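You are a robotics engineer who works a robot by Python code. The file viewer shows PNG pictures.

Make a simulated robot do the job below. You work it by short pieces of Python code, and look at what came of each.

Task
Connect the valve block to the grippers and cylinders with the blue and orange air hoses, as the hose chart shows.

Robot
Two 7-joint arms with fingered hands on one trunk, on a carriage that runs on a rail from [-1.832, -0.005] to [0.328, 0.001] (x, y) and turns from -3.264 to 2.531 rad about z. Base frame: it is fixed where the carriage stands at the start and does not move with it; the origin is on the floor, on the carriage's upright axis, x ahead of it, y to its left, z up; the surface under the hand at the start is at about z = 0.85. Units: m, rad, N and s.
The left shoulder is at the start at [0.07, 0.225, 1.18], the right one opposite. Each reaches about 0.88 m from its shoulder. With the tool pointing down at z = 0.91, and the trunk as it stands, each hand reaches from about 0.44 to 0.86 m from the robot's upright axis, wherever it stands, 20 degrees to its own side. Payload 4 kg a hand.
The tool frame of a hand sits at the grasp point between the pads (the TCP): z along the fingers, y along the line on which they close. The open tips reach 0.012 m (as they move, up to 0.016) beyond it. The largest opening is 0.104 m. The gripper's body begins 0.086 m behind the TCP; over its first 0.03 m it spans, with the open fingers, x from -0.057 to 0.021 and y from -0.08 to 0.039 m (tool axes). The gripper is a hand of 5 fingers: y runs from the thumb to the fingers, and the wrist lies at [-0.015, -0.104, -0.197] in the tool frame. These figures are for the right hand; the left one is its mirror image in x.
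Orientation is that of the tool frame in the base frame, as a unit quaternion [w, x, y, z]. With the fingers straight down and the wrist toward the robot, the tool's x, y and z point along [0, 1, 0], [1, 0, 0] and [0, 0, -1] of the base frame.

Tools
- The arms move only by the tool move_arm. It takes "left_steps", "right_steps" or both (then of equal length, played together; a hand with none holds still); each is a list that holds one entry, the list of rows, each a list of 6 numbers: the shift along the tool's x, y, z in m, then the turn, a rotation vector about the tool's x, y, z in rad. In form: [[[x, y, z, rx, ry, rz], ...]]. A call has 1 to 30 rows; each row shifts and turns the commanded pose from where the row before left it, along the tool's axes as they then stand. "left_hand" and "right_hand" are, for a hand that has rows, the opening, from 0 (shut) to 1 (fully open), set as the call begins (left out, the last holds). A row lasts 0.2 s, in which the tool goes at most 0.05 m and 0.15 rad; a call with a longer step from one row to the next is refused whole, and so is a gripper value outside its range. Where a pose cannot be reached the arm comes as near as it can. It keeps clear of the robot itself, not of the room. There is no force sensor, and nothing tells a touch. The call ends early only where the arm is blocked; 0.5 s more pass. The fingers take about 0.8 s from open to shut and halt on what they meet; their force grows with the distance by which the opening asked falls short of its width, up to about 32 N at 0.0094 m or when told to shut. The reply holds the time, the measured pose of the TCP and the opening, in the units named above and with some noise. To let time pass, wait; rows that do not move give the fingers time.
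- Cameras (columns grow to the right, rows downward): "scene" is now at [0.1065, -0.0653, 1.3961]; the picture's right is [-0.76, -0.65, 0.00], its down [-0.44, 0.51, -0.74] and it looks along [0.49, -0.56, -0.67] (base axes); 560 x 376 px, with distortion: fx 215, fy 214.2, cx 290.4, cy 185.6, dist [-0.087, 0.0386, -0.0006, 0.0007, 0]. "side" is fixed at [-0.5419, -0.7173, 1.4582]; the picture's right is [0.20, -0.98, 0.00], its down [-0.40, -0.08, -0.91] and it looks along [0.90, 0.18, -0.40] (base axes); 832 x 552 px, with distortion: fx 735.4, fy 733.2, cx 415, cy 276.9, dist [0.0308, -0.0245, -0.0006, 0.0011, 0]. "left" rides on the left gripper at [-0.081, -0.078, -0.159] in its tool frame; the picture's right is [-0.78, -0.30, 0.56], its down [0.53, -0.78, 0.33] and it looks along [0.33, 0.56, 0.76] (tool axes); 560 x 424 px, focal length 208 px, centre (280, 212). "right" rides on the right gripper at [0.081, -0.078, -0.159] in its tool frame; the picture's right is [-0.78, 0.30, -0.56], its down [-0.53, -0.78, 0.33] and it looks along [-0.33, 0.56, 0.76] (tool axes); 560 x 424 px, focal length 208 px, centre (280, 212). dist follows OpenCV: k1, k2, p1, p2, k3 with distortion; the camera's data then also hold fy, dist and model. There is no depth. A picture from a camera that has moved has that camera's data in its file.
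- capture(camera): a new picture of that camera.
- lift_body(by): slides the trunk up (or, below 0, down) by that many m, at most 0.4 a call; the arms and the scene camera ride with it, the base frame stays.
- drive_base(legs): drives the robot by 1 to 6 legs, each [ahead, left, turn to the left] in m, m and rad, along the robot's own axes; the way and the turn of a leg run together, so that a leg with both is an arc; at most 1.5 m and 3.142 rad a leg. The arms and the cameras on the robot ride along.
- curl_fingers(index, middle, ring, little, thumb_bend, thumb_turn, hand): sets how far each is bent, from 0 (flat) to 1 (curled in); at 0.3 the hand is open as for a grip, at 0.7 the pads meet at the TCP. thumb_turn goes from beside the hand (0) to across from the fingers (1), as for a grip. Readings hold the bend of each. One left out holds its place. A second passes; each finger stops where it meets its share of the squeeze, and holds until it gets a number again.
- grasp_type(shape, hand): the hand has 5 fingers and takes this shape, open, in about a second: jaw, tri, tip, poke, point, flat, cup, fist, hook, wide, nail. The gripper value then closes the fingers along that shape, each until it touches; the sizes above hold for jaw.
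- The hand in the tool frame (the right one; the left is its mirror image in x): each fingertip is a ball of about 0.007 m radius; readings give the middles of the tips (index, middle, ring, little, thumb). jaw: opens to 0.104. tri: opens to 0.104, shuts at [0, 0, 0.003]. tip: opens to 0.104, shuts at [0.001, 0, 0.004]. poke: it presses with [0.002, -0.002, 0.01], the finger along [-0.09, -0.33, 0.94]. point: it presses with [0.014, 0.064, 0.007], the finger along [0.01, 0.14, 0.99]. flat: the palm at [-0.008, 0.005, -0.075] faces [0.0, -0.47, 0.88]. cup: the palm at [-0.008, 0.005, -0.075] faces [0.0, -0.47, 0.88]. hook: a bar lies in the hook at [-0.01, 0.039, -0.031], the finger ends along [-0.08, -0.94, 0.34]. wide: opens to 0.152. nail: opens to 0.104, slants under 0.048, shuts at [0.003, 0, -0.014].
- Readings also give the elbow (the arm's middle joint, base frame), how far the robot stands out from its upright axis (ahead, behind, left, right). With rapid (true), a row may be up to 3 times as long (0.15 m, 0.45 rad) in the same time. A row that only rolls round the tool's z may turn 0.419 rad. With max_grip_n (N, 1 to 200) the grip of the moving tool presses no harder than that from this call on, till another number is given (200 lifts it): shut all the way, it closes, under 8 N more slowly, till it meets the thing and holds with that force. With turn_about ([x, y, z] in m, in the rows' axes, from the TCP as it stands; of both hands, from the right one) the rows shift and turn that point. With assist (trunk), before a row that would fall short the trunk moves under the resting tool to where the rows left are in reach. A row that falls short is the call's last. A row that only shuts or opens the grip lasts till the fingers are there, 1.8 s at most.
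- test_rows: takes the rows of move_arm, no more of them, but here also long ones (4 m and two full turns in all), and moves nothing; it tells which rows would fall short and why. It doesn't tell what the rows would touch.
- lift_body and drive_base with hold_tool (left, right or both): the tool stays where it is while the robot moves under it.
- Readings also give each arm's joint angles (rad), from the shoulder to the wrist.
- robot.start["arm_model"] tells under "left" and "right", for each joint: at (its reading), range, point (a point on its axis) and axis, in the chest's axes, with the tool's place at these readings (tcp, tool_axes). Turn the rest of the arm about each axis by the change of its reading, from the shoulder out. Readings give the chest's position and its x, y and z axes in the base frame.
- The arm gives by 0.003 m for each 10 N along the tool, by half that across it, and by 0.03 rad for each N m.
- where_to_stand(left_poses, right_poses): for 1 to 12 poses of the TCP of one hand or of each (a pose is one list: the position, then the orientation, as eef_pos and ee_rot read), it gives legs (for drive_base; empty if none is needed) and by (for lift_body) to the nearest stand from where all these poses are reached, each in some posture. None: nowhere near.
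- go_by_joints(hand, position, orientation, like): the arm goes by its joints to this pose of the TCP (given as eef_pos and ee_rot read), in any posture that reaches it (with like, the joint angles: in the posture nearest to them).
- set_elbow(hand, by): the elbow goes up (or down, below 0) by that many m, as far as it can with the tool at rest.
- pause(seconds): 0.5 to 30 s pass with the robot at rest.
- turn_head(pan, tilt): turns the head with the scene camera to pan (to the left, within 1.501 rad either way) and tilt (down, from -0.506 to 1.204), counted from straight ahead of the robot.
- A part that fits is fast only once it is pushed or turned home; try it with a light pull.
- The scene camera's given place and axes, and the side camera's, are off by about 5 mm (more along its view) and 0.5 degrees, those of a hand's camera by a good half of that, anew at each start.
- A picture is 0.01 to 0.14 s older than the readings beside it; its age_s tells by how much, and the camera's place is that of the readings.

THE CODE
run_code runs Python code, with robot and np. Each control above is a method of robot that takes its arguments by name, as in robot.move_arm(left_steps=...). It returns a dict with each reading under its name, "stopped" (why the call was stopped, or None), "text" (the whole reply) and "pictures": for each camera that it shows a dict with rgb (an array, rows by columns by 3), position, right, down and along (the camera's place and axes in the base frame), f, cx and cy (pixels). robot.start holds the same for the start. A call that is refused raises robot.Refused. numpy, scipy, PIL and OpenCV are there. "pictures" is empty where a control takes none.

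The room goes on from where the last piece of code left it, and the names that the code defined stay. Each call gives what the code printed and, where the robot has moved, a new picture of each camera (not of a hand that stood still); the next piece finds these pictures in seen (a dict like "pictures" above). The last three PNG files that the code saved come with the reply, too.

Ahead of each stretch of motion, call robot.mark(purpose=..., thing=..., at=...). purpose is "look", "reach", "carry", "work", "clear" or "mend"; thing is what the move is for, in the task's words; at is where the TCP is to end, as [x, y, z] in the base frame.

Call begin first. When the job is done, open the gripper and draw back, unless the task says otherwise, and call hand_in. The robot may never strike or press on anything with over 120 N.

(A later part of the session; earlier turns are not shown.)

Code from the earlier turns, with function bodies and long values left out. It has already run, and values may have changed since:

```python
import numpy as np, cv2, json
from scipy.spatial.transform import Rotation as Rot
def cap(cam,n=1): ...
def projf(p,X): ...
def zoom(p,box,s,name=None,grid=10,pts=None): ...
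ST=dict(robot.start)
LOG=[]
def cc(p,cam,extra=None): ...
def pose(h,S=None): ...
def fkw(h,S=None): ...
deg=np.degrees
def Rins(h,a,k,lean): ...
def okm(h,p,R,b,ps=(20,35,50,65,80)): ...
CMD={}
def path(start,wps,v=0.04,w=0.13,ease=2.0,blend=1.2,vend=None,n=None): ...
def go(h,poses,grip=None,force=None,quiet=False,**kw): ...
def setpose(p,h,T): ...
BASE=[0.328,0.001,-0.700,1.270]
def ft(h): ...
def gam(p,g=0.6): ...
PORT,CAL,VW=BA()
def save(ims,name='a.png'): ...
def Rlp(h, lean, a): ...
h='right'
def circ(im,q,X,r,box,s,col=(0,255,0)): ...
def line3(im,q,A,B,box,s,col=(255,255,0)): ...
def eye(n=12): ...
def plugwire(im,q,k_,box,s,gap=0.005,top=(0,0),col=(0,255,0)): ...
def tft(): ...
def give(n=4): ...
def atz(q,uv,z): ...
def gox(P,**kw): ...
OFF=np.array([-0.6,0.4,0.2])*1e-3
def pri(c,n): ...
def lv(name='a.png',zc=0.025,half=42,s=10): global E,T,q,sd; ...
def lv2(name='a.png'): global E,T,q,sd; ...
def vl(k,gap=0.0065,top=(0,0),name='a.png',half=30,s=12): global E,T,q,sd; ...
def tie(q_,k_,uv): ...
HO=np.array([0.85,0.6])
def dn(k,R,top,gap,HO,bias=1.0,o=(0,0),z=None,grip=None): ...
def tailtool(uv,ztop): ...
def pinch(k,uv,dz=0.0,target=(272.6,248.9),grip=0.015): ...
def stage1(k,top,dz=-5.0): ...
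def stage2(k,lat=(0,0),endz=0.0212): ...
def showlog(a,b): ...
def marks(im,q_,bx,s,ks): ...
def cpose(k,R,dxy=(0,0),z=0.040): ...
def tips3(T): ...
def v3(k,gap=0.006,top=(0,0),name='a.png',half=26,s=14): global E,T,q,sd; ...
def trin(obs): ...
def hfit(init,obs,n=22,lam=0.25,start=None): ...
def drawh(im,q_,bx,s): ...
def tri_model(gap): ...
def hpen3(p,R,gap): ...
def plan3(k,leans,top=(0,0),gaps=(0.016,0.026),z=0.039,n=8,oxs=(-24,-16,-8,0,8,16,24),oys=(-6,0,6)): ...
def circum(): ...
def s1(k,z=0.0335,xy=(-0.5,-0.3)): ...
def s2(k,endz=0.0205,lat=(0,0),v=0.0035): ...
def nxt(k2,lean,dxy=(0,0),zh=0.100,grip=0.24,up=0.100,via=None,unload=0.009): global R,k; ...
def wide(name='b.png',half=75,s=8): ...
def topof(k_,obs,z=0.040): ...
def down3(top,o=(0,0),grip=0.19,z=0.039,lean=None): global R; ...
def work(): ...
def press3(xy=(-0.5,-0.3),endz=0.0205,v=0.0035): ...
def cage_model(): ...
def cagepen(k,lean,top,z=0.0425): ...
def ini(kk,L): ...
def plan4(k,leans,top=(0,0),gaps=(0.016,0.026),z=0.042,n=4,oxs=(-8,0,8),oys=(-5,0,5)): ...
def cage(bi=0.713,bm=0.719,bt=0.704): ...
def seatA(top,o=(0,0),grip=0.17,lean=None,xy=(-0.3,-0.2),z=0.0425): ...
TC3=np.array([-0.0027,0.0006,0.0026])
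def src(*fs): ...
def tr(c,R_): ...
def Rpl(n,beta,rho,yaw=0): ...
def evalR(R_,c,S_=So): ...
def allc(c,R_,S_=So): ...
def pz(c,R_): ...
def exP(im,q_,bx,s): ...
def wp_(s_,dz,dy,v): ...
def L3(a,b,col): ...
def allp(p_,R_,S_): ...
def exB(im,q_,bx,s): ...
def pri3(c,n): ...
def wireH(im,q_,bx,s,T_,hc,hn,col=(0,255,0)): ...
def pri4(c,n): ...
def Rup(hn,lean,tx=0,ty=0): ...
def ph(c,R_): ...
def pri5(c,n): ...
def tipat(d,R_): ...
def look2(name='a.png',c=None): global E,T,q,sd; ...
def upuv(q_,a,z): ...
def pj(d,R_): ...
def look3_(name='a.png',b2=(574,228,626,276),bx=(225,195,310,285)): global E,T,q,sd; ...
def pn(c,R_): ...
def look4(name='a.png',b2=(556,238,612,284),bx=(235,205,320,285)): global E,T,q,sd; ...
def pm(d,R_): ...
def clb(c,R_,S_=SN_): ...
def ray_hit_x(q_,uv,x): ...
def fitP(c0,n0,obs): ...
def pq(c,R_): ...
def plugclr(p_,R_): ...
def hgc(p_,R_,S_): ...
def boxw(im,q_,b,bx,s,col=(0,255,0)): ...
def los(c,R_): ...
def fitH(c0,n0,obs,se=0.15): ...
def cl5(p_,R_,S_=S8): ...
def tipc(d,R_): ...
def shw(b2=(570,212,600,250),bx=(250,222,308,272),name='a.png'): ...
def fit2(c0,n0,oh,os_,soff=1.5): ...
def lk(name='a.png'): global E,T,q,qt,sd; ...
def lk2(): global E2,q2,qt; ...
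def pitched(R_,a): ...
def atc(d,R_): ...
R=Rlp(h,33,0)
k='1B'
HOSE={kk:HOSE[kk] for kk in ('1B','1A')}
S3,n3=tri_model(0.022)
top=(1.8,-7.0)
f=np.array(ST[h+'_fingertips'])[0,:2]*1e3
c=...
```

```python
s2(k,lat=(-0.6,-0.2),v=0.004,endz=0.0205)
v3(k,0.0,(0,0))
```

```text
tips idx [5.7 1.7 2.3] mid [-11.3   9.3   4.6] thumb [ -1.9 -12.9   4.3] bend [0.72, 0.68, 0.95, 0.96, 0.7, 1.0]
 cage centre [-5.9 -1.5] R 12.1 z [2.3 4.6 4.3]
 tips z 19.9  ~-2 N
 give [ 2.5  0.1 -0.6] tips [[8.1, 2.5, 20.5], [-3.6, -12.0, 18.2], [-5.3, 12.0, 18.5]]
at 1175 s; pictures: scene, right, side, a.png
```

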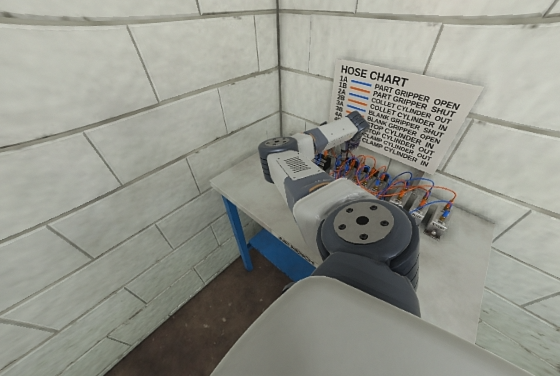

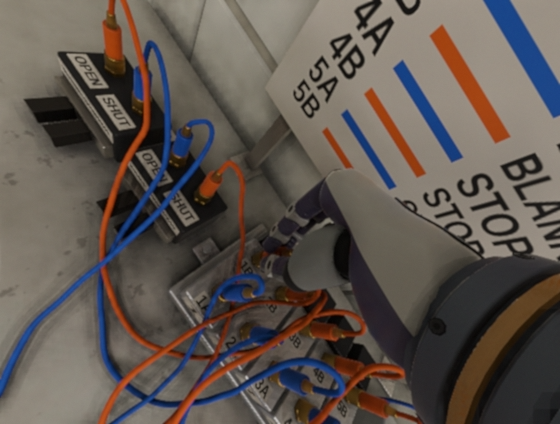

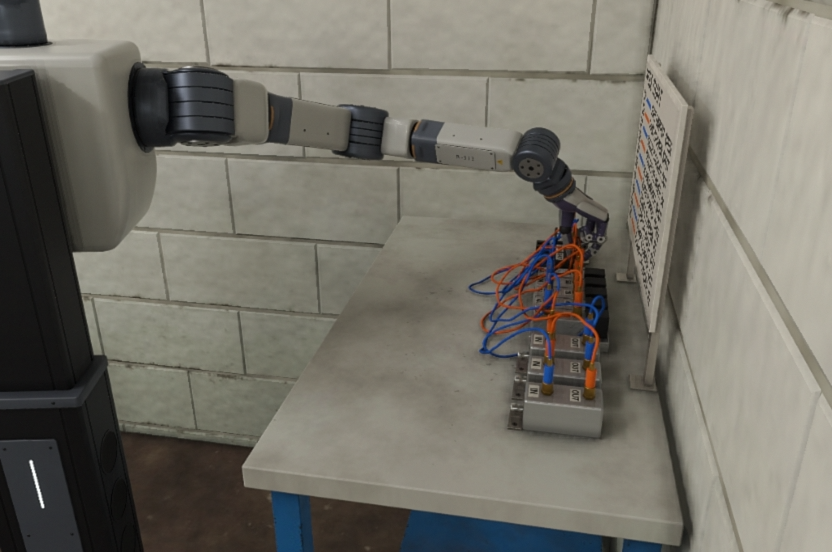

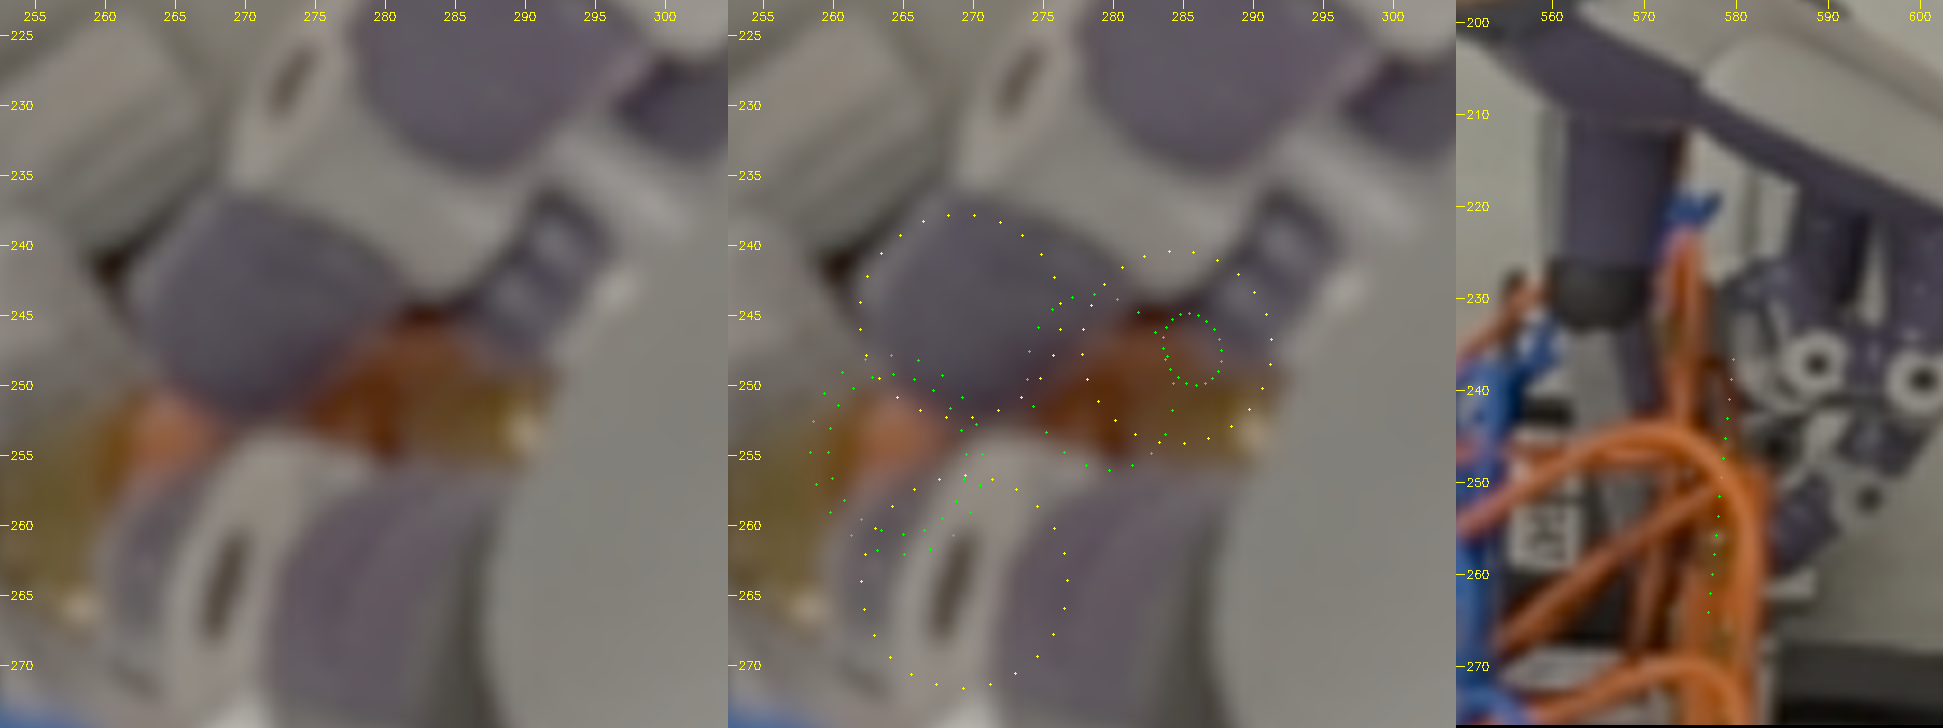

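```python
E=eye(40); T=(CMD[h][0]+OFF+give(0)[0]*0.7e-3,CMD[h][1]); q=cc(setpose(E['pc'],h,T),h); sd=cc(cap('side',60),'side',VW['side'])
bx=(245,228,305,280); i1=zoom(gam(q,.42),bx,16,grid=5); i3=i1.copy(); plugwire(i3,q,k,bx,16,gap=0.006,top=(-7,1))
b2=(562,222,598,268); i2=zoom(gam(sd,.6),b2,18,grid=5); line3(i2,sd,PORT[k],PORT[k]+[0,0,0.06],b2,18,(0,255,0))
save([i1,i3],'a.png'); save([i2],'b.png')
for kk,in (('2B',),('3B',),('G2b',)): print(kk,projf(q,PORT[kk]+[0,0,0.0365])[0].round(1))
for z in (0.0365,0.040,0.043): print(z,((atz(q,(290,253.3),PORT[k][2]+z)-PORT[k])*1e3).round(1))
save([zoom(gam(q,.5),(180,140,350,345),5,grid=10)],'c.png')
```

```text
2B [315.  289.7]
3B [343.  330.8]
G2b [218.1 169.2]
0.0365 [-5.7  0.2 36.5]
0.04 [-4.6  2.7 40. ]
0.043 [-3.8  4.9 43. ]
at 1175 s; pictures: a.png, b.png, c.png
```

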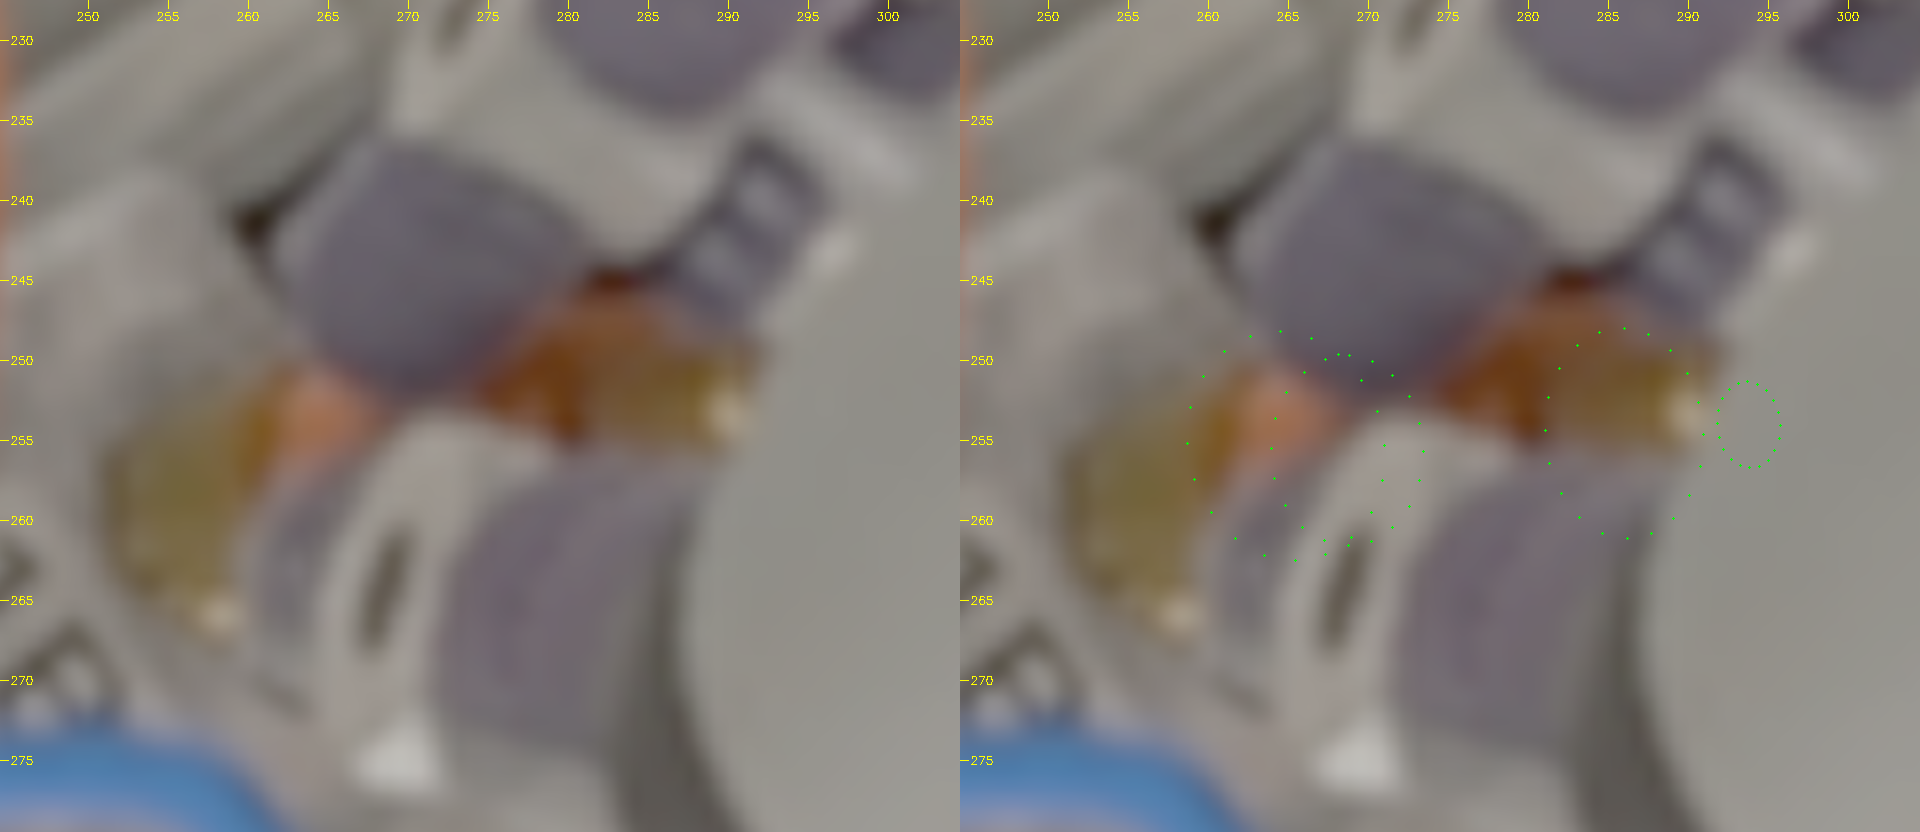

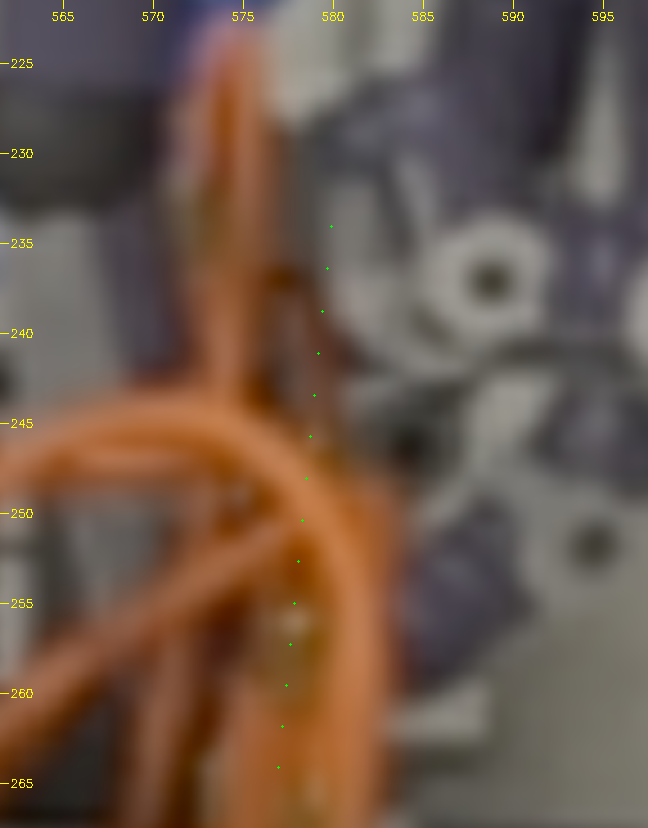

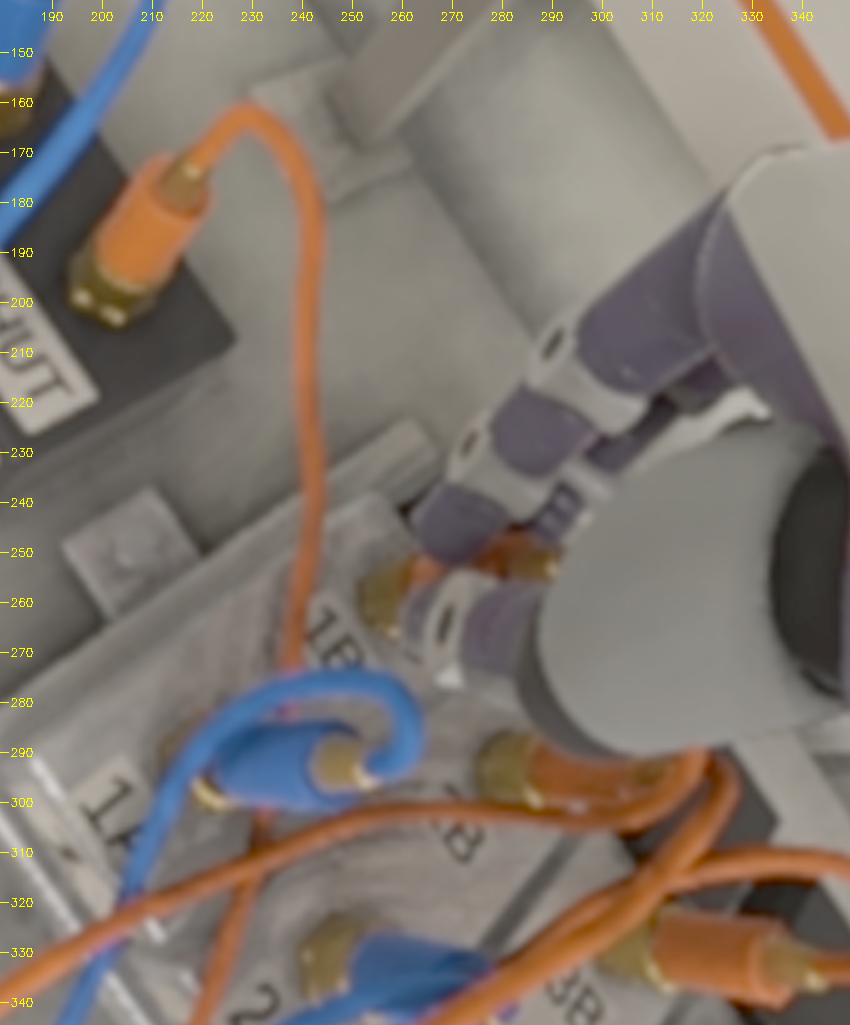

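```python
print(len(LOG), list(LOG[-1].keys())[:40])
rows=[]
for i,e in enumerate(LOG):
    if 'cmd' in e and e['cmd'][0]=='right' and 'right_fingertips' in e:
        p_,R_=e['cmd'][1]
        if R_[2,2]>-0.98: continue
        c_=p_+OFF+R_@TC3; kk=min(PORT,key=lambda a:np.linalg.norm(PORT[a][:2]-c_[:2])); d=(c_-PORT[kk])*1e3
        f=np.array(e['right_fingertips'])*1e3
        if np.hypot(*d[:2])<9 and d[2]<36 and f[1,2]>-10:
            g=(np.array(e['right_eef_pos'])-p_-OFF)*1e3; F=f[[0,1,4]]; A=2*(F[1:,:2]-F[0,:2]); b=(F[1:,:2]**2).sum(1)-(F[0,:2]**2).sum(); c=np.linalg.solve(A,b)
            print(i,round(e['t']),kk,'lean',round(deg(np.arctan2(R_[1,0],R_[0,0]))),'cmd',d.round(1),'give',g.round(1),'idx',F[0],'mid',F[1],'th',F[2],'c',c.round(1),'R',np.linalg.norm(F[0,:2]-c).round(1))
```

```text
649 ['stopped', 'text', 't', 'left_eef_pos', 'left_ee_rot', 'left_finger_gap', 'left_shape', 'left_bend', 'left_fingertips', 'left_joint angles', 'left_elbow', 'right_eef_pos', 'right_ee_rot', 'right_finger_gap', 'right_shape', 'right_bend', 'right_fingertips', 'right_joint angles', 'right_elbow', "right joints allow a turn about the tool's z of", 'trunk travel left (down, up)', 'robot x, y, heading', 'stands out', 'chest position', 'chest axes', 'head pan, tilt', 'cmd']
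393 724 G2a lean 0 cmd [-4.2  3.2 26.8] give [ 1.8  2.3 -0.9] idx [ 9.3 41.6  3.9] mid [-9.5 41.8  4.3] th [ -0.1 -42.2   2.9] c [-0.5  0.3] R 42.5
394 726 G2a lean 0 cmd [-4.2  3.2 26.8] give [ 1.7  2.3 -0.7] idx [ 8.  18.1  2.9] mid [-9.3 17.8  4.3] th [ -0.5 -18.4   2.7] c [-0.4  0.8] R 19.2
395 728 G2a lean 0 cmd [-4.2  3.2 26.8] give [ 1.4  2.1 -0.6] idx [9.3 8.5 3.7] mid [-8.4  7.5  4.9] th [  0.  -10.1   3.8] c [0.8 1.1] R 11.2
396 729 G2a lean 0 cmd [-5.2 -0.2 21.8] give [1.6 1.9 3.6] idx [9.9 8.6 5.1] mid [-7.   7.6  4.8] th [ 0.3 -8.5  3. ] c [1.8 1.9] R 10.5
397 730 G2a lean 0 cmd [-4.7 -0.2 10.8] give [ 4.   5.3 10.4] idx [10.1  9.3  4.6] mid [-10.9   2.3   0.6] th [-1.9 -4.4  1.1] c [-0.7  6.6] R 11.1
398 731 G2a lean 0 cmd [-4.7  1.3 20.8] give [4.2 3.6 0.6] idx [10.1  9.3  4.6] mid [-10.9   2.3   0.6] th [-1.9 -4.4  1.1] c [-0.7  6.6] R 11.1
399 733 G2a lean 0 cmd [-4.7  1.3 20.8] give [ 2.7  0.7 -0.2] idx [ 9.1 29.8  4.1] mid [-9.4 28.7  4.1] th [  0.3 -29.7   2.4] c [1.6 0.5] R 30.2
498 910 3A lean -52 cmd [-0.1 -0.3 34.5] give [0.8 0.5 3. ] idx [6.  8.2 4.3] mid [-10.7   5.3   3.9] th [-0.7 -8.9  3.1] c [-1.4  1.2] R 10.2
499 912 3A lean -52 cmd [-0.4  0.3 21.5] give [0.8 1.5 9.1] idx [7.5 8.4 4.5] mid [-10.7   5.7   4.3] th [-0.9 -9.9  4.4] c [-0.7  1.1] R 11.0
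503 920 3B lean -40 cmd [-0.5  1.  21.7] give [ 0.5 -0.1 -0.8] idx [8.1 9.  4.3] mid [-11.4  12.3   5.6] th [ 1.3 -7.8  2.2] c [-2.8  3.6] R 12.2
506 927 3B lean -40 cmd [-0.4  0.5 33.7] give [-0.7  0.7  2.9] idx [4.5 4.5 1.6] mid [-12.4   2.1   1.6] th [ 0.8 -8.7  2.1] c [-3.4 -0.4] R 9.3
507 930 3B lean -40 cmd [-0.9 -0.7 20.7] give [-1.2  0.8  9.5] idx [6.1 5.2 3.1] mid [-8.4  4.9 -1.6] th [ -2.6 -13.7   5.1] c [-1. -3.] R 10.8
511 936 2B lean -24 cmd [-0.4 -0.4 33.5] give [-0.4 -0.5  4.4] idx [5.9 4.6 3.5] mid [-12.2   4.7   2.2] th [ 0.  -6.7  2.9] c [-3.2  2.1] R 9.4
512 943 2B lean -24 cmd [ 0.5  1.9 20.5] give [-1.1 -1.1 10.9] idx [5.3 5.1 3.1] mid [-10.    2.1   0.1] th [-1.2 -9.4  3.4] c [-1.5 -0.5] R 8.9
517 953 2A lean 42 cmd [-0.2  0.2 34. ] give [-0.7 -0.9  1.9] idx [6.  1.7 1.9] mid [-10.2   4.6   1.4] th [ -0.6 -10.3   3.9] c [-2.9 -1.2] R 9.4
518 954 2A lean 42 cmd [ 1.  -1.  20.5] give [-0.4 -0.5  8.7] idx [5.7 2.  0.2] mid [-10.1   1.5  -1.8] th [  0.1 -10.5   0.2] c [-2.1 -2. ] R 8.8
522 962 4A lean 30 cmd [-0.4  0.2 34. ] give [-0.9 -0.3  3.3] idx [5.8 3.7 2.3] mid [-10.9  -0.9   2.3] th [ -0.8 -10.5   2.2] c [-1.8 -1.4] R 9.1
523 964 4A lean 30 cmd [-0.  -0.7 20. ] give [-0.5  1.  11.9] idx [5.3 5.  4.5] mid [-11.1   3.4   0.7] th [ 0.8 -8.4  2.8] c [-2.5  0.2] R 9.2
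527 972 4B lean -3 cmd [-0.3 -0.2 34. ] give [-0.  -0.7  3.5] idx [6.  5.1 3.2] mid [-11.5   1.6   1. ] th [ -0.6 -11.1   3.8] c [-1.9 -1.1] R 10.0
528 973 4B lean -3 cmd [-1.  -1.3 20.5] give [-1.5  0.7 11.5] idx [6.  5.1 3.2] mid [-10.4   4.4   1. ] th [ 0.3 -7.7  3.5] c [-2.  1.] R 9.0
532 980 5B lean 25 cmd [-0.3 -0.2 34. ] give [-0.8  0.2  3.4] idx [5.8 4.9 3.1] mid [-11.    4.8   1.3] th [-1.  -7.6  3.4] c [-2.6  1.4] R 9.1
533 982 5B lean 25 cmd [-0.1  0.2 20.8] give [ 0.1 -0.3 11.2] idx [5.7 3.7 2.2] mid [-11.3   2.8   0.1] th [  0.4 -10.2   4.4] c [-2.6 -1.1] R 9.6
537 989 5A lean 62 cmd [-0.3 -0.2 34. ] give [-0.1 -1.1  3.1] idx [4.9 4.9 2.9] mid [-9.9  3.9  1.3] th [-1.8 -9.4 -0.1] c [-2.2 -0.5] R 8.9
538 990 5A lean 62 cmd [ 0.  -0.4 20.5] give [ 0.4 -0.  10.9] idx [6.2 5.6 3.1] mid [-11.8   0.9   0.4] th [-2.4 -8.3  2.4] c [-2.3  1.2] R 9.5
542 999 C1o lean -44 cmd [-0.3 -0.2 34. ] give [-1.1 -1.2  2.4] idx [4.4 4.8 3.7] mid [-9.4  4.3  0.4] th [-1.7 -8.9  3.5] c [-2.3 -0.4] R 8.5
543 1001 C1o lean -44 cmd [-0.6 -0.2 20.5] give [-1.5 -0.6  9.6] idx [6.6 1.7 1.4] mid [-11.    3.2  -1.2] th [ -0.8 -10.9   0.8] c [-2.5 -1.4] R 9.6
547 1008 C2o lean -30 cmd [-0.3 -0.2 34. ] give [-0.3 -0.5  3.9] idx [4.8 3.8 3.6] mid [-11.2   3.3   1.1] th [-2.4 -9.6  3.9] c [-3.1 -0.6] R 9.0
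548 1010 C2o lean -30 cmd [-0.4 -0.6 20.5] give [-1.5  0.2 10.2] idx [5.1 5.8 3.4] mid [-11.2   3.3   1.1] th [-1.5 -9.1  3. ] c [-2.4  0.2] R 9.3
552 1017 C3o lean -20 cmd [-0.3 -0.2 34. ] give [-1.6 -0.4  5.3] idx [5.3 5.7 2.2] mid [-11.9   4.8   2.9] th [-1.  -5.6  3. ] c [-3.2  3. ] R 8.9
553 1018 C3o lean -20 cmd [ 1.5  2.4 20.8] give [-3.  -0.1 12.1] idx [6.9 1.7 1.1] mid [-10.    3.6   2.5] th [ 0.9 -9.1  3.2] c [-1.9 -0.5] R 9.1
557 1025 C3i lean -8 cmd [ 0.  0. 34.] give [-0.2 -1.   5. ] idx [ 7.1 -1.7  1.8] mid [-9.9  6.7  1.7] th [-1.3 -8.5  2.5] c [-2.1  1.1] R 9.6
558 1026 C3i lean -8 cmd [ 0.   1.1 21.5] give [-1.8  0.7 10.3] idx [5.8 6.5 3.1] mid [-10.5   2.6   1.4] th [ 1.8 -8.1  3.4] c [-1.4  0.6] R 9.3
562 1033 C2i lean -30 cmd [ 0.  0. 34.] give [-2.2  0.8  2.5] idx [7.3 5.5 2.9] mid [-11.7   5.6   2.9] th [-0.7 -7.2  3.4] c [-2.2  2.6] R 9.9
566 1037 C2i lean -30 cmd [-0.4 -0.8 20.5] give [-1.1 -0.2 11.8] idx [5.6 4.4 2.3] mid [-10.7   1.4   1. ] th [-0.1 -9.3  4.1] c [-1.9 -0.5] R 9.0
572 1048 C1i lean -33 cmd [-0.3 -0.3 34. ] give [ 0.1 -0.6  5.2] idx [4.8 6.1 4.3] mid [-12.4   1.6   2.9] th [-0.9 -7.6  6.2] c [-3.2  1.4] R 9.3
573 1049 C1i lean -33 cmd [ 0.4  0.4 20.5] give [-1.5  1.6 11.4] idx [8.5 4.6 1.8] mid [-9.   2.9  0.8] th [ 1.7 -7.4  3.3] c [-0.   1.5] R 9.1
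584 1069 1B lean 63 cmd [-0.7 -7.1 16.4] give [-0.2  1.2  0.9] idx [8.  8.3 3.7] mid [-9.1 10.6  4.1] th [  0.  -12.    2.1] c [-1.8  0.4] R 12.5
585 1070 1B lean 63 cmd [-0.7 -7.7  9.9] give [-1.5  1.5  2.5] idx [8.6 8.3 4.1] mid [-9.1 10.6  4.1] th [  0.  -12.    2.1] c [-1.4  0.6] R 12.6
586 1072 1B lean 63 cmd [-0.7 -7.7  6.9] give [-1.4  1.5  5. ] idx [8.6 8.3 4.1] mid [-9.1 10.6  4.1] th [  0.  -13.4   3.5] c [-1.5 -0.2] R 13.2
587 1073 1B lean 63 cmd [-0.7 -8.2  5.4] give [-0.8  2.9  1.6] idx [ 8.9 10.9  4.8] mid [-8.9 13.2  4.9] th [ -0.4 -14.8   3.9] c [-1.5  0.1] R 15.0
588 1073 1B lean 63 cmd [-0.7 -8.2  5.4] give [-0.8  2.9  1.4] idx [9.5 7.7 5.3] mid [-8.2 10.2  4.2] th [ -0.8 -13.9   3.5] c [-0.7 -0.7] R 13.2
589 1075 1B lean 63 cmd [-0.7 -8.2 21.4] give [-0.9  1.5  0.9] idx [9.  7.1 3.7] mid [-8.2 10.2  4.2] th [ -0.6 -12.5   3.1] c [-1.2 -0.1] R 12.4
647 1173 1B lean 27 cmd [-0.5 -0.2 34.5] give [-0.1  0.2  3. ] idx [7.2 2.5 0.8] mid [-11.2   3.5   1.2] th [-0.7 -8.7  2.7] c [-2.1  0.7] R 9.5
648 1175 1B lean 27 cmd [-1.1 -0.4 20.5] give [ 3.   0.2 -0.9] idx [5.7 1.7 2.3] mid [-11.3   9.3   4.6] th [ -1.9 -12.9   4.3] c [-5.9 -1.5] R 12.1
at 1175 s; pictures: none, as the robot has not moved
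```

```python
for i in (512,518,523,528,533,538,647,648):
    e=LOG[i]; p_,R_=e['cmd'][1]; pm_,Rm=pose(h,e); pf,Rf=fkw(h,e)
    print(i,deg(Rot.from_matrix(Rm@R_.T).as_rotvec()).round(2),deg(Rot.from_matrix(Rf@R_.T).as_rotvec()).round(2),((pm_-p_-OFF)*1e3).round(1),((pf-p_-OFF)*1e3).round(1))
print(ST['chest position'],ST['robot x, y, heading'],LOG[647]['robot x, y, heading'])
bx=(120,20,400,424); im=zoom(gam(q,.55),bx,3,grid=20)
for kk in ('G1a','G1b','G2a','G2b','2B','3B','4B','5B','2A','3A','4A'):
    circ(im,q,PORT[kk]+[0,0,0.0365],0.002,bx,3,(0,255,0))
bx2=(60,0,260,230); im2=zoom(gam(q,.55),bx2,5,grid=10)
for kk in ('G1a','G1b','G2a','G2b'): circ(im2,q,PORT[kk]+[0,0,0.0365],0.002,bx2,5,(0,255,0)); print(kk,projf(q,PORT[kk]+[0,0,0.0365])[0].round(1))
save([im,im2],'a.png')
```

```text
512 [-0.78  0.17 -0.13] [-0.69  0.24  0.01] [-1.1 -1.1 10.9] [-1.8 -0.9 11.2]
518 [-0.39 -0.27 -0.16] [-0.33 -0.3  -0.09] [-0.4 -0.5  8.7] [0.1 1.  7.7]
523 [-0.94 -0.02 -0.09] [-0.94 -0.03 -0.22] [-0.5  1.  11.9] [-1.9  0.3 11.9]
528 [-0.8   0.02 -0.21] [-0.74 -0.   -0.15] [-1.5  0.7 11.5] [-1.1  1.3 10.3]
533 [-0.7  -0.04 -0.18] [-0.66 -0.04 -0.16] [ 0.1 -0.3 11.2] [-0.3 -1.6 11.3]
538 [-0.86 -0.12  0.01] [-0.76  0.11  0.17] [ 0.4 -0.  10.9] [ 1.4  0.9 10.3]
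647 [-0.22 -0.05  0.07] [-0.35 -0.13  0.16] [-0.1  0.2  3. ] [ 0.5 -0.5  3.3]
648 [0.   0.   0.29] [-0.07 -0.01  0.24] [ 3.   0.2 -0.9] [ 2.1 -0.  -0.3]
[0.3285, 0.0009, 1.2506] [0.328, 0.0027, 0.235] [0.3278, 0.0027, 0.233]
G1a [108.2   8.5]
G1b [141.7  57.5]
G2a [186.6 123. ]
G2b [218.1 169.2]
at 1175 s; pictures: a.png
```

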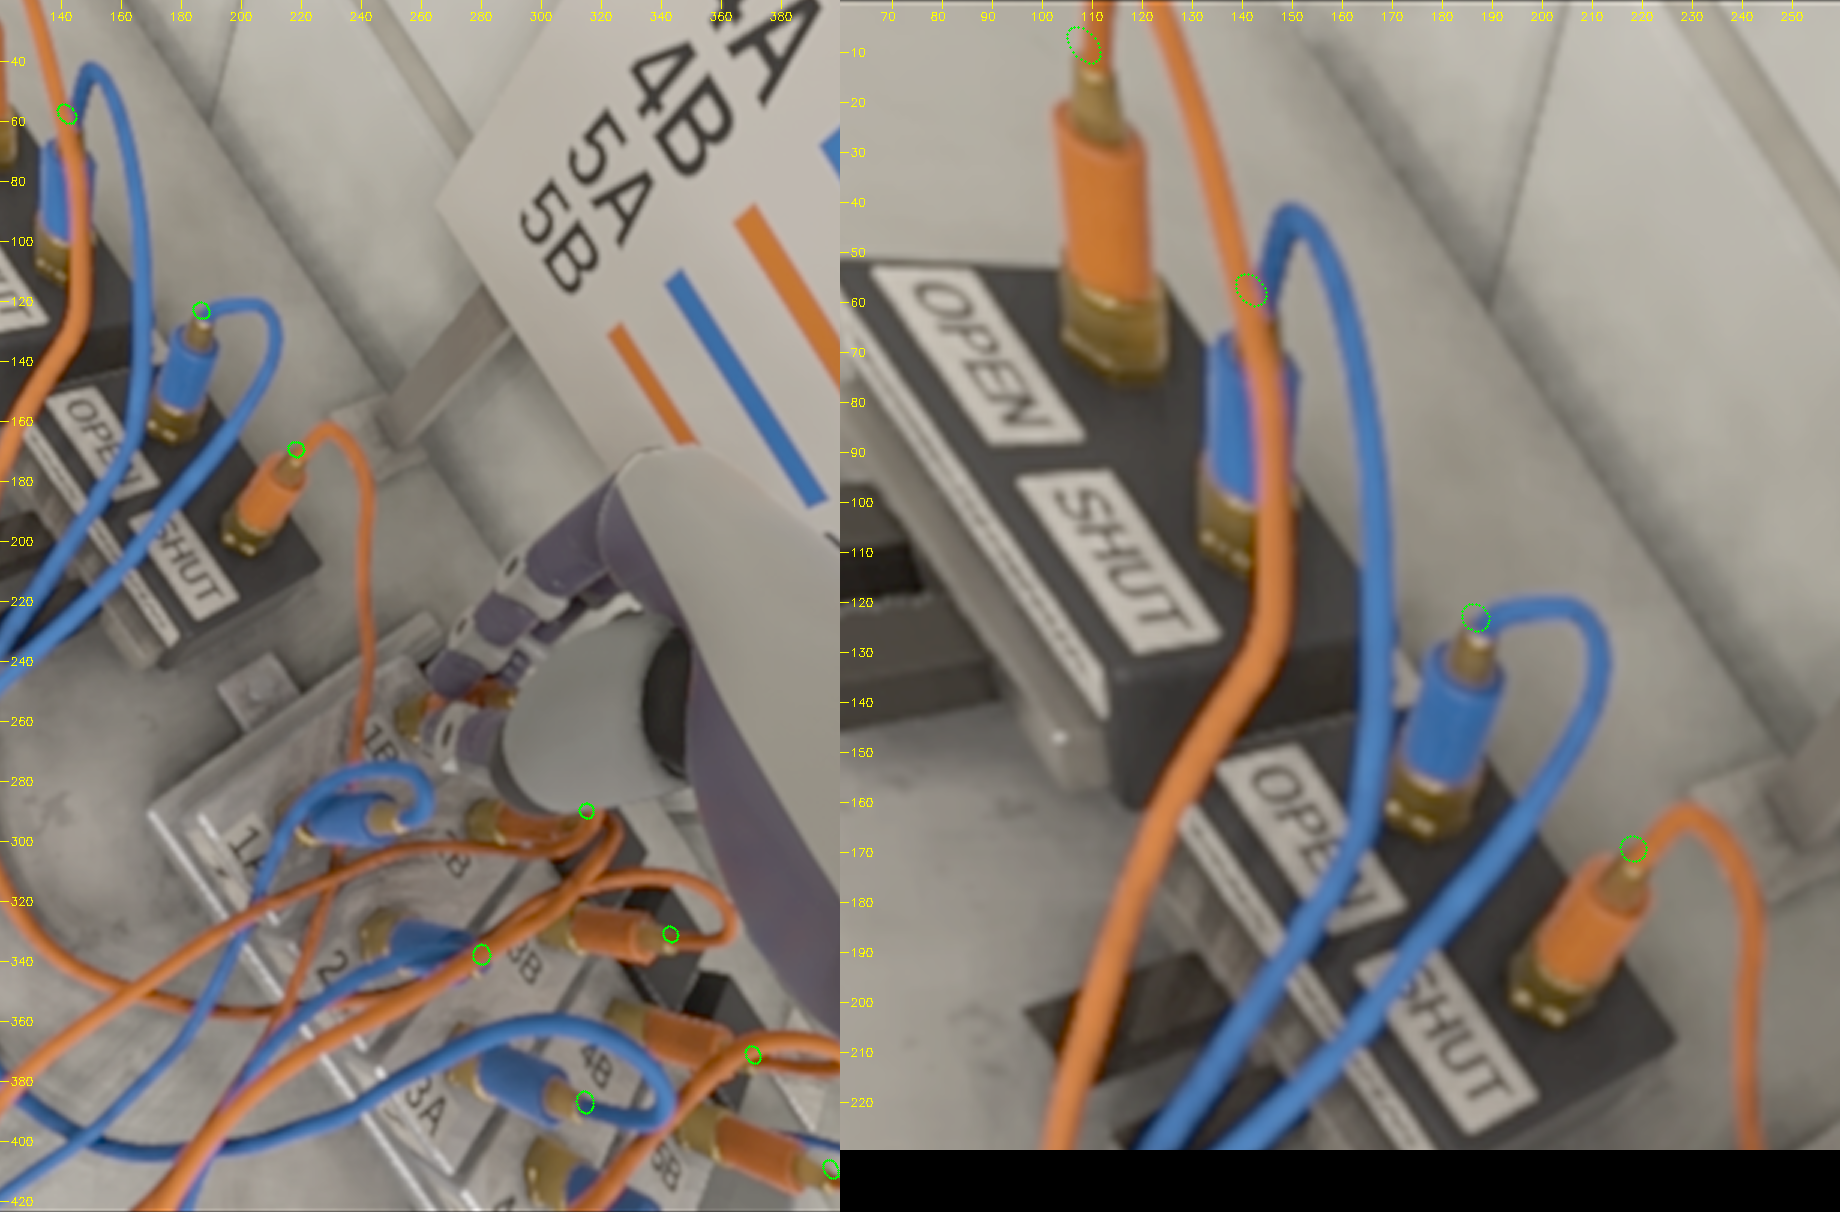

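```python
p0,R0=CMD[h]
go(h,[(p0+[0.0015,0,0],R0),(p0+[0.003,0,0],R0)],quiet=True)
P=[CMD[h]]*2+path(CMD[h],[(cpose(k,R,(-1.5,-0.5),0.028),R,0.004),(cpose(k,R,(-1.5,-0.5),0.0425),R,0.006)],ease=1)
gox(P,grip=0.21,quiet=True); ft(h)
v3(k,0.0,(0,0))
```

```text
tips idx [ 9.1 18.3  4.1] mid [-9.2 17.9  4. ] thumb [  0.1 -18.7   2.7] bend [0.62, 0.62, 0.95, 0.96, 0.61, 1.0]
 give [ 0.7 -0.6  0.5] tips [[17.4, -11.2, 41.3], [0.9, -19.2, 41.4], [-7.4, 17.7, 42.7]]
at 1178 s; pictures: scene, right, side, a.png
```

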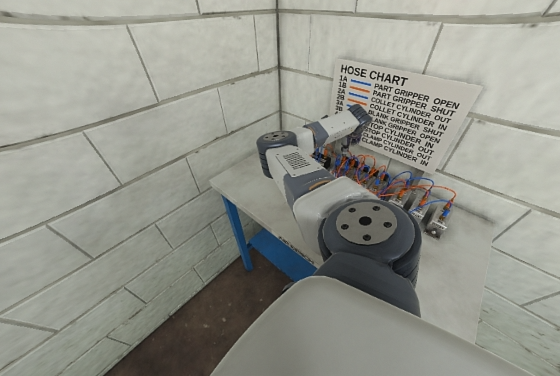

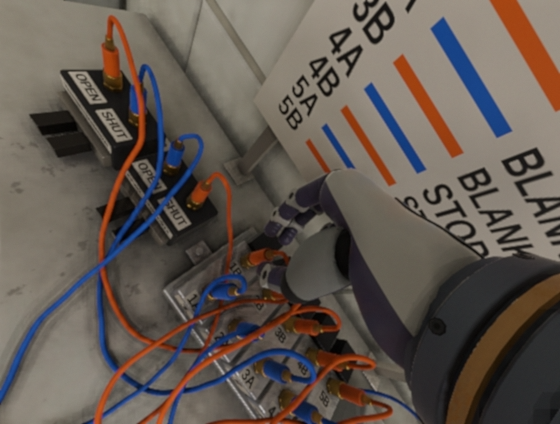

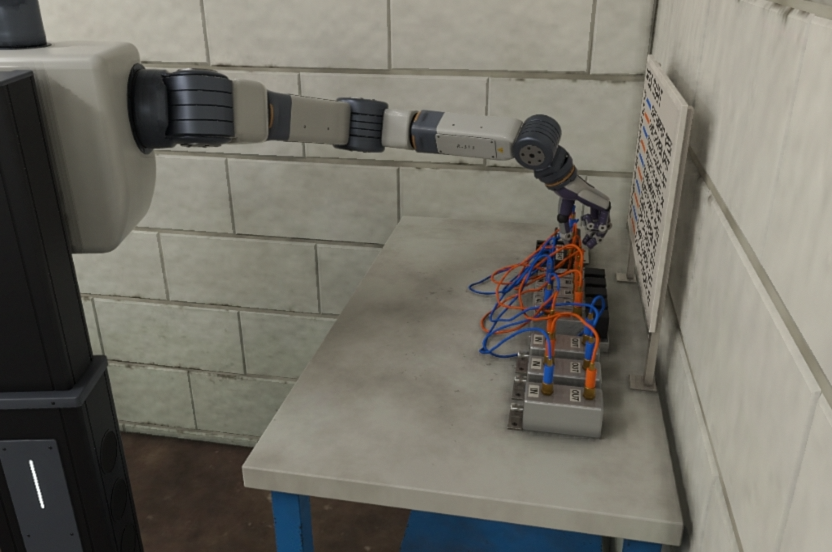

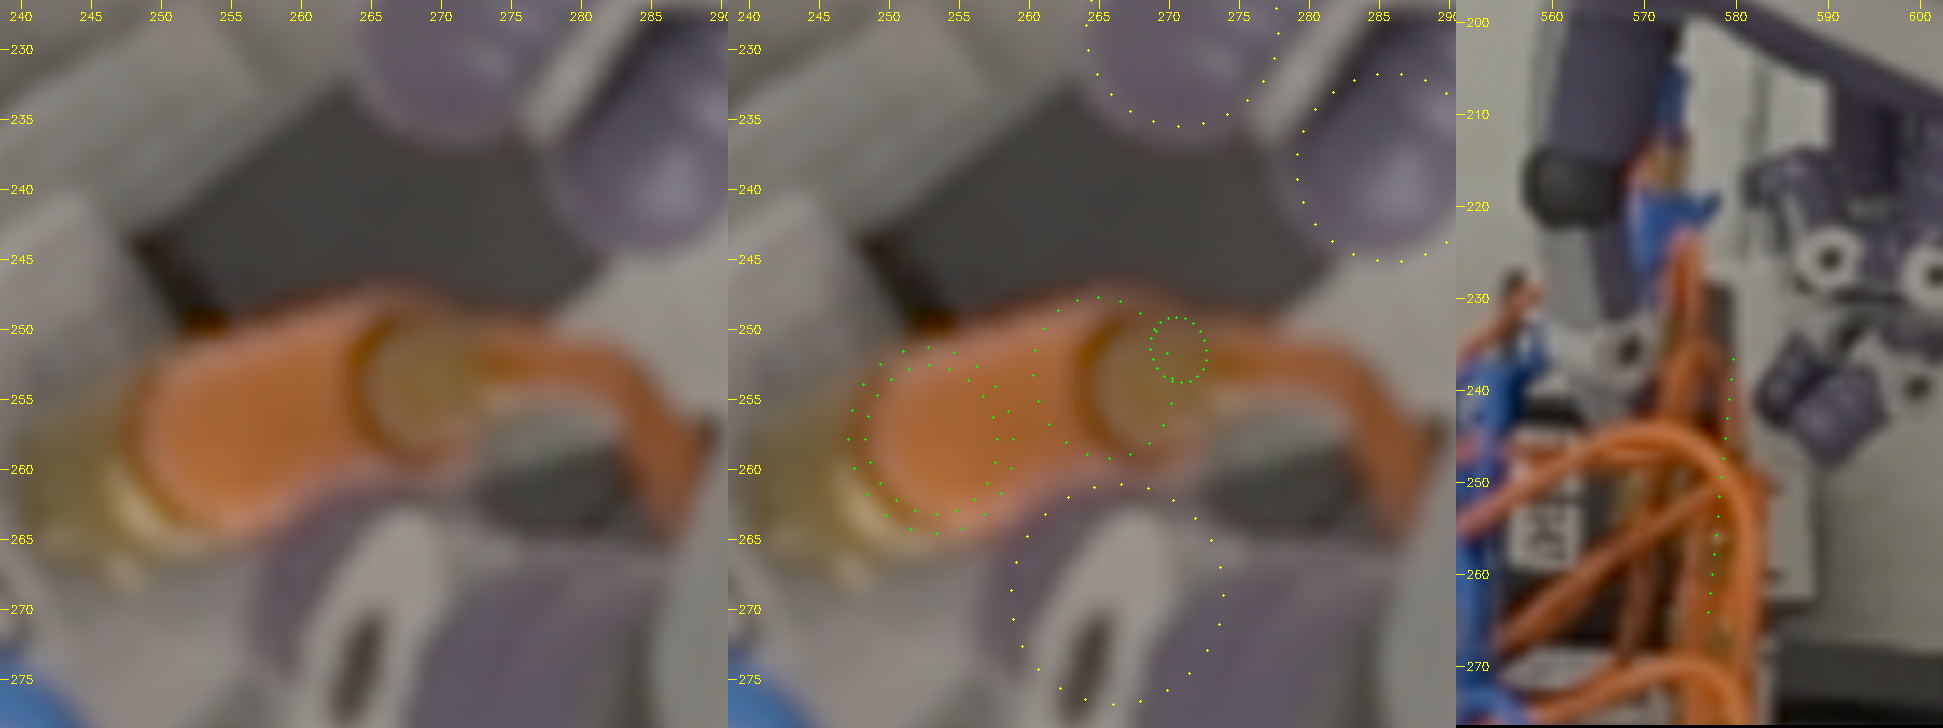

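```python
work()
p0,R0=CMD[h]; P=path(CMD[h],[(cpose(k,R,(-2.0,-0.3),0.0405),R,0.003)],ease=1); go(h,P,quiet=True)
c=cage(bi=0.709,bm=0.727,bt=0.707)
f=np.array(ST[h+'_fingertips'])[0,:2]*1e3
if np.linalg.norm(f-c)>10.3: print('cage wide'); v3(k,0.004,(0,0))
else:
    xy=(0.6,0.6)
    s1(k,z=0.0320,xy=xy); v3(k,0.004,(0,0)); c=circum(); e=R[:2,:2]@(c-TC3[:2]*1e3)+give(0)[0][:2]*0.5+np.array(xy)+HO*0.5; print(' cage off axis',e.round(1))
```

```text
tips idx [5.9 7.6 3.8] mid [-9.9  3.9  0.7] thumb [-0.6 -8.7  3. ] bend [0.69, 0.71, 0.95, 0.96, 0.7, 1.0]
 cage centre [-0.9  0.8] R 9.5 z [3.8 0.7 3. ]
 tips idx [4.7 8.2 3.7] mid [-12.2   1.9  -0.6] thumb [-0.6 -8.1  2.8] bend [0.69, 0.72, 0.95, 0.96, 0.7, 1.0]
 cage centre [-2.4  1.5] R 9.8 z [ 3.7 -0.6  2.8]
 tips z 35.3  ~11 N
 give [-0.5 -1.2  3.3] tips [[10.4, -3.4, 34.2], [-7.5, -5.5, 38.5], [-1.7, 8.7, 35.1]]
 cage centre [-2.4  1.5] R 9.8 z [ 3.7 -0.6  2.8]
 cage off axis [ 1.4 -0.4]
at 1183 s; pictures: scene, right, side, a.png
```

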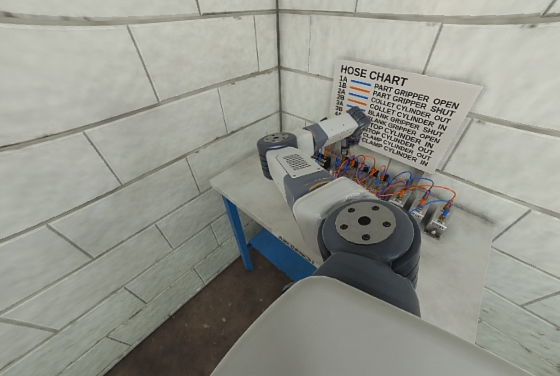

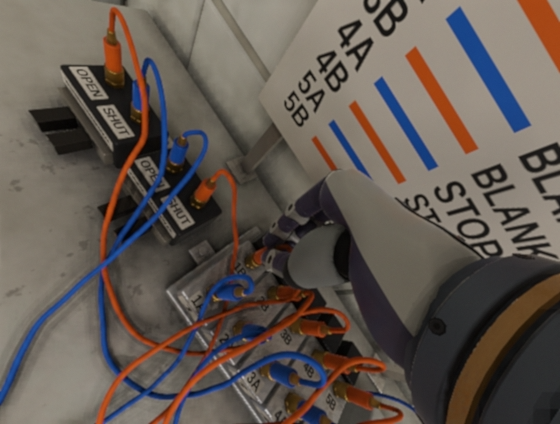

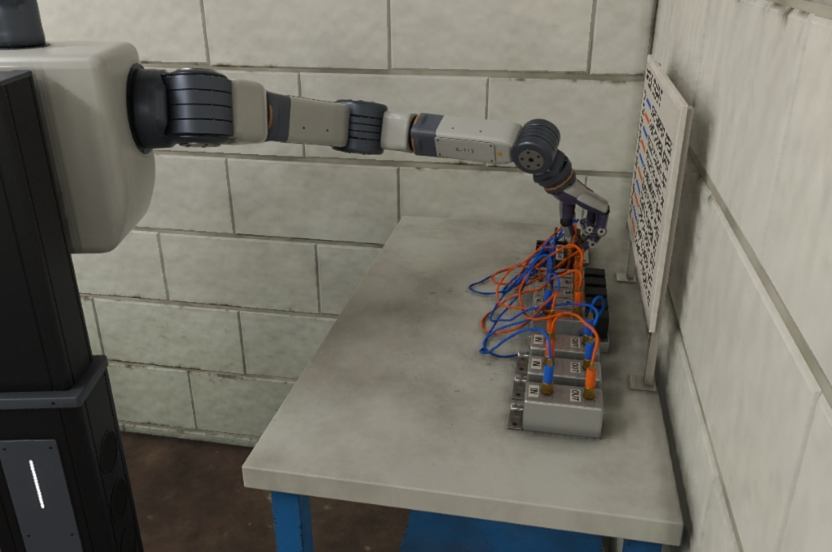

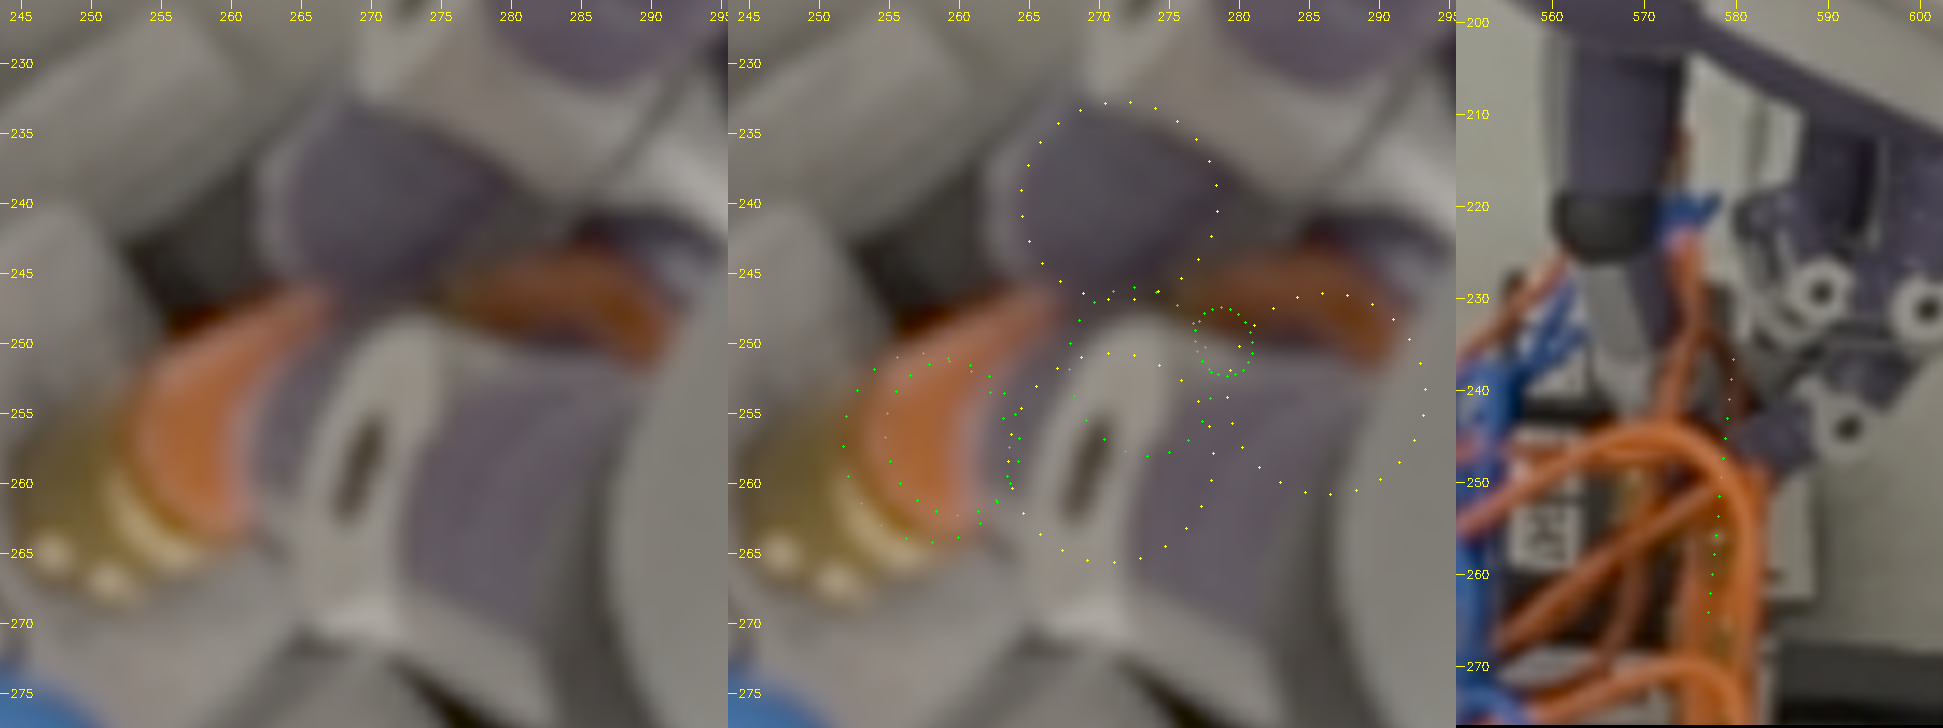

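```python
s2(k,lat=(-1.0,1.0),v=0.003,endz=0.0255)
v3(k,0.002,(0,0))
```

```text
tips idx [6.9 6.9 3.5] mid [-9.6  0.7 -0.2] thumb [ -1.4 -10.    3.2] bend [0.7, 0.72, 0.95, 0.96, 0.7, 1.0]
 cage centre [ 0.2 -0.3] R 9.8 z [ 3.5 -0.2  3.2]
 tips z 32.6  ~24 N
 give [-1.4 -1.   7.1] tips [[10.3, -0.2, 31.7], [-7.2, -2.1, 35.4], [-4.7, 11.1, 32.0]]
at 1184 s; pictures: scene, right, side, a.png
```

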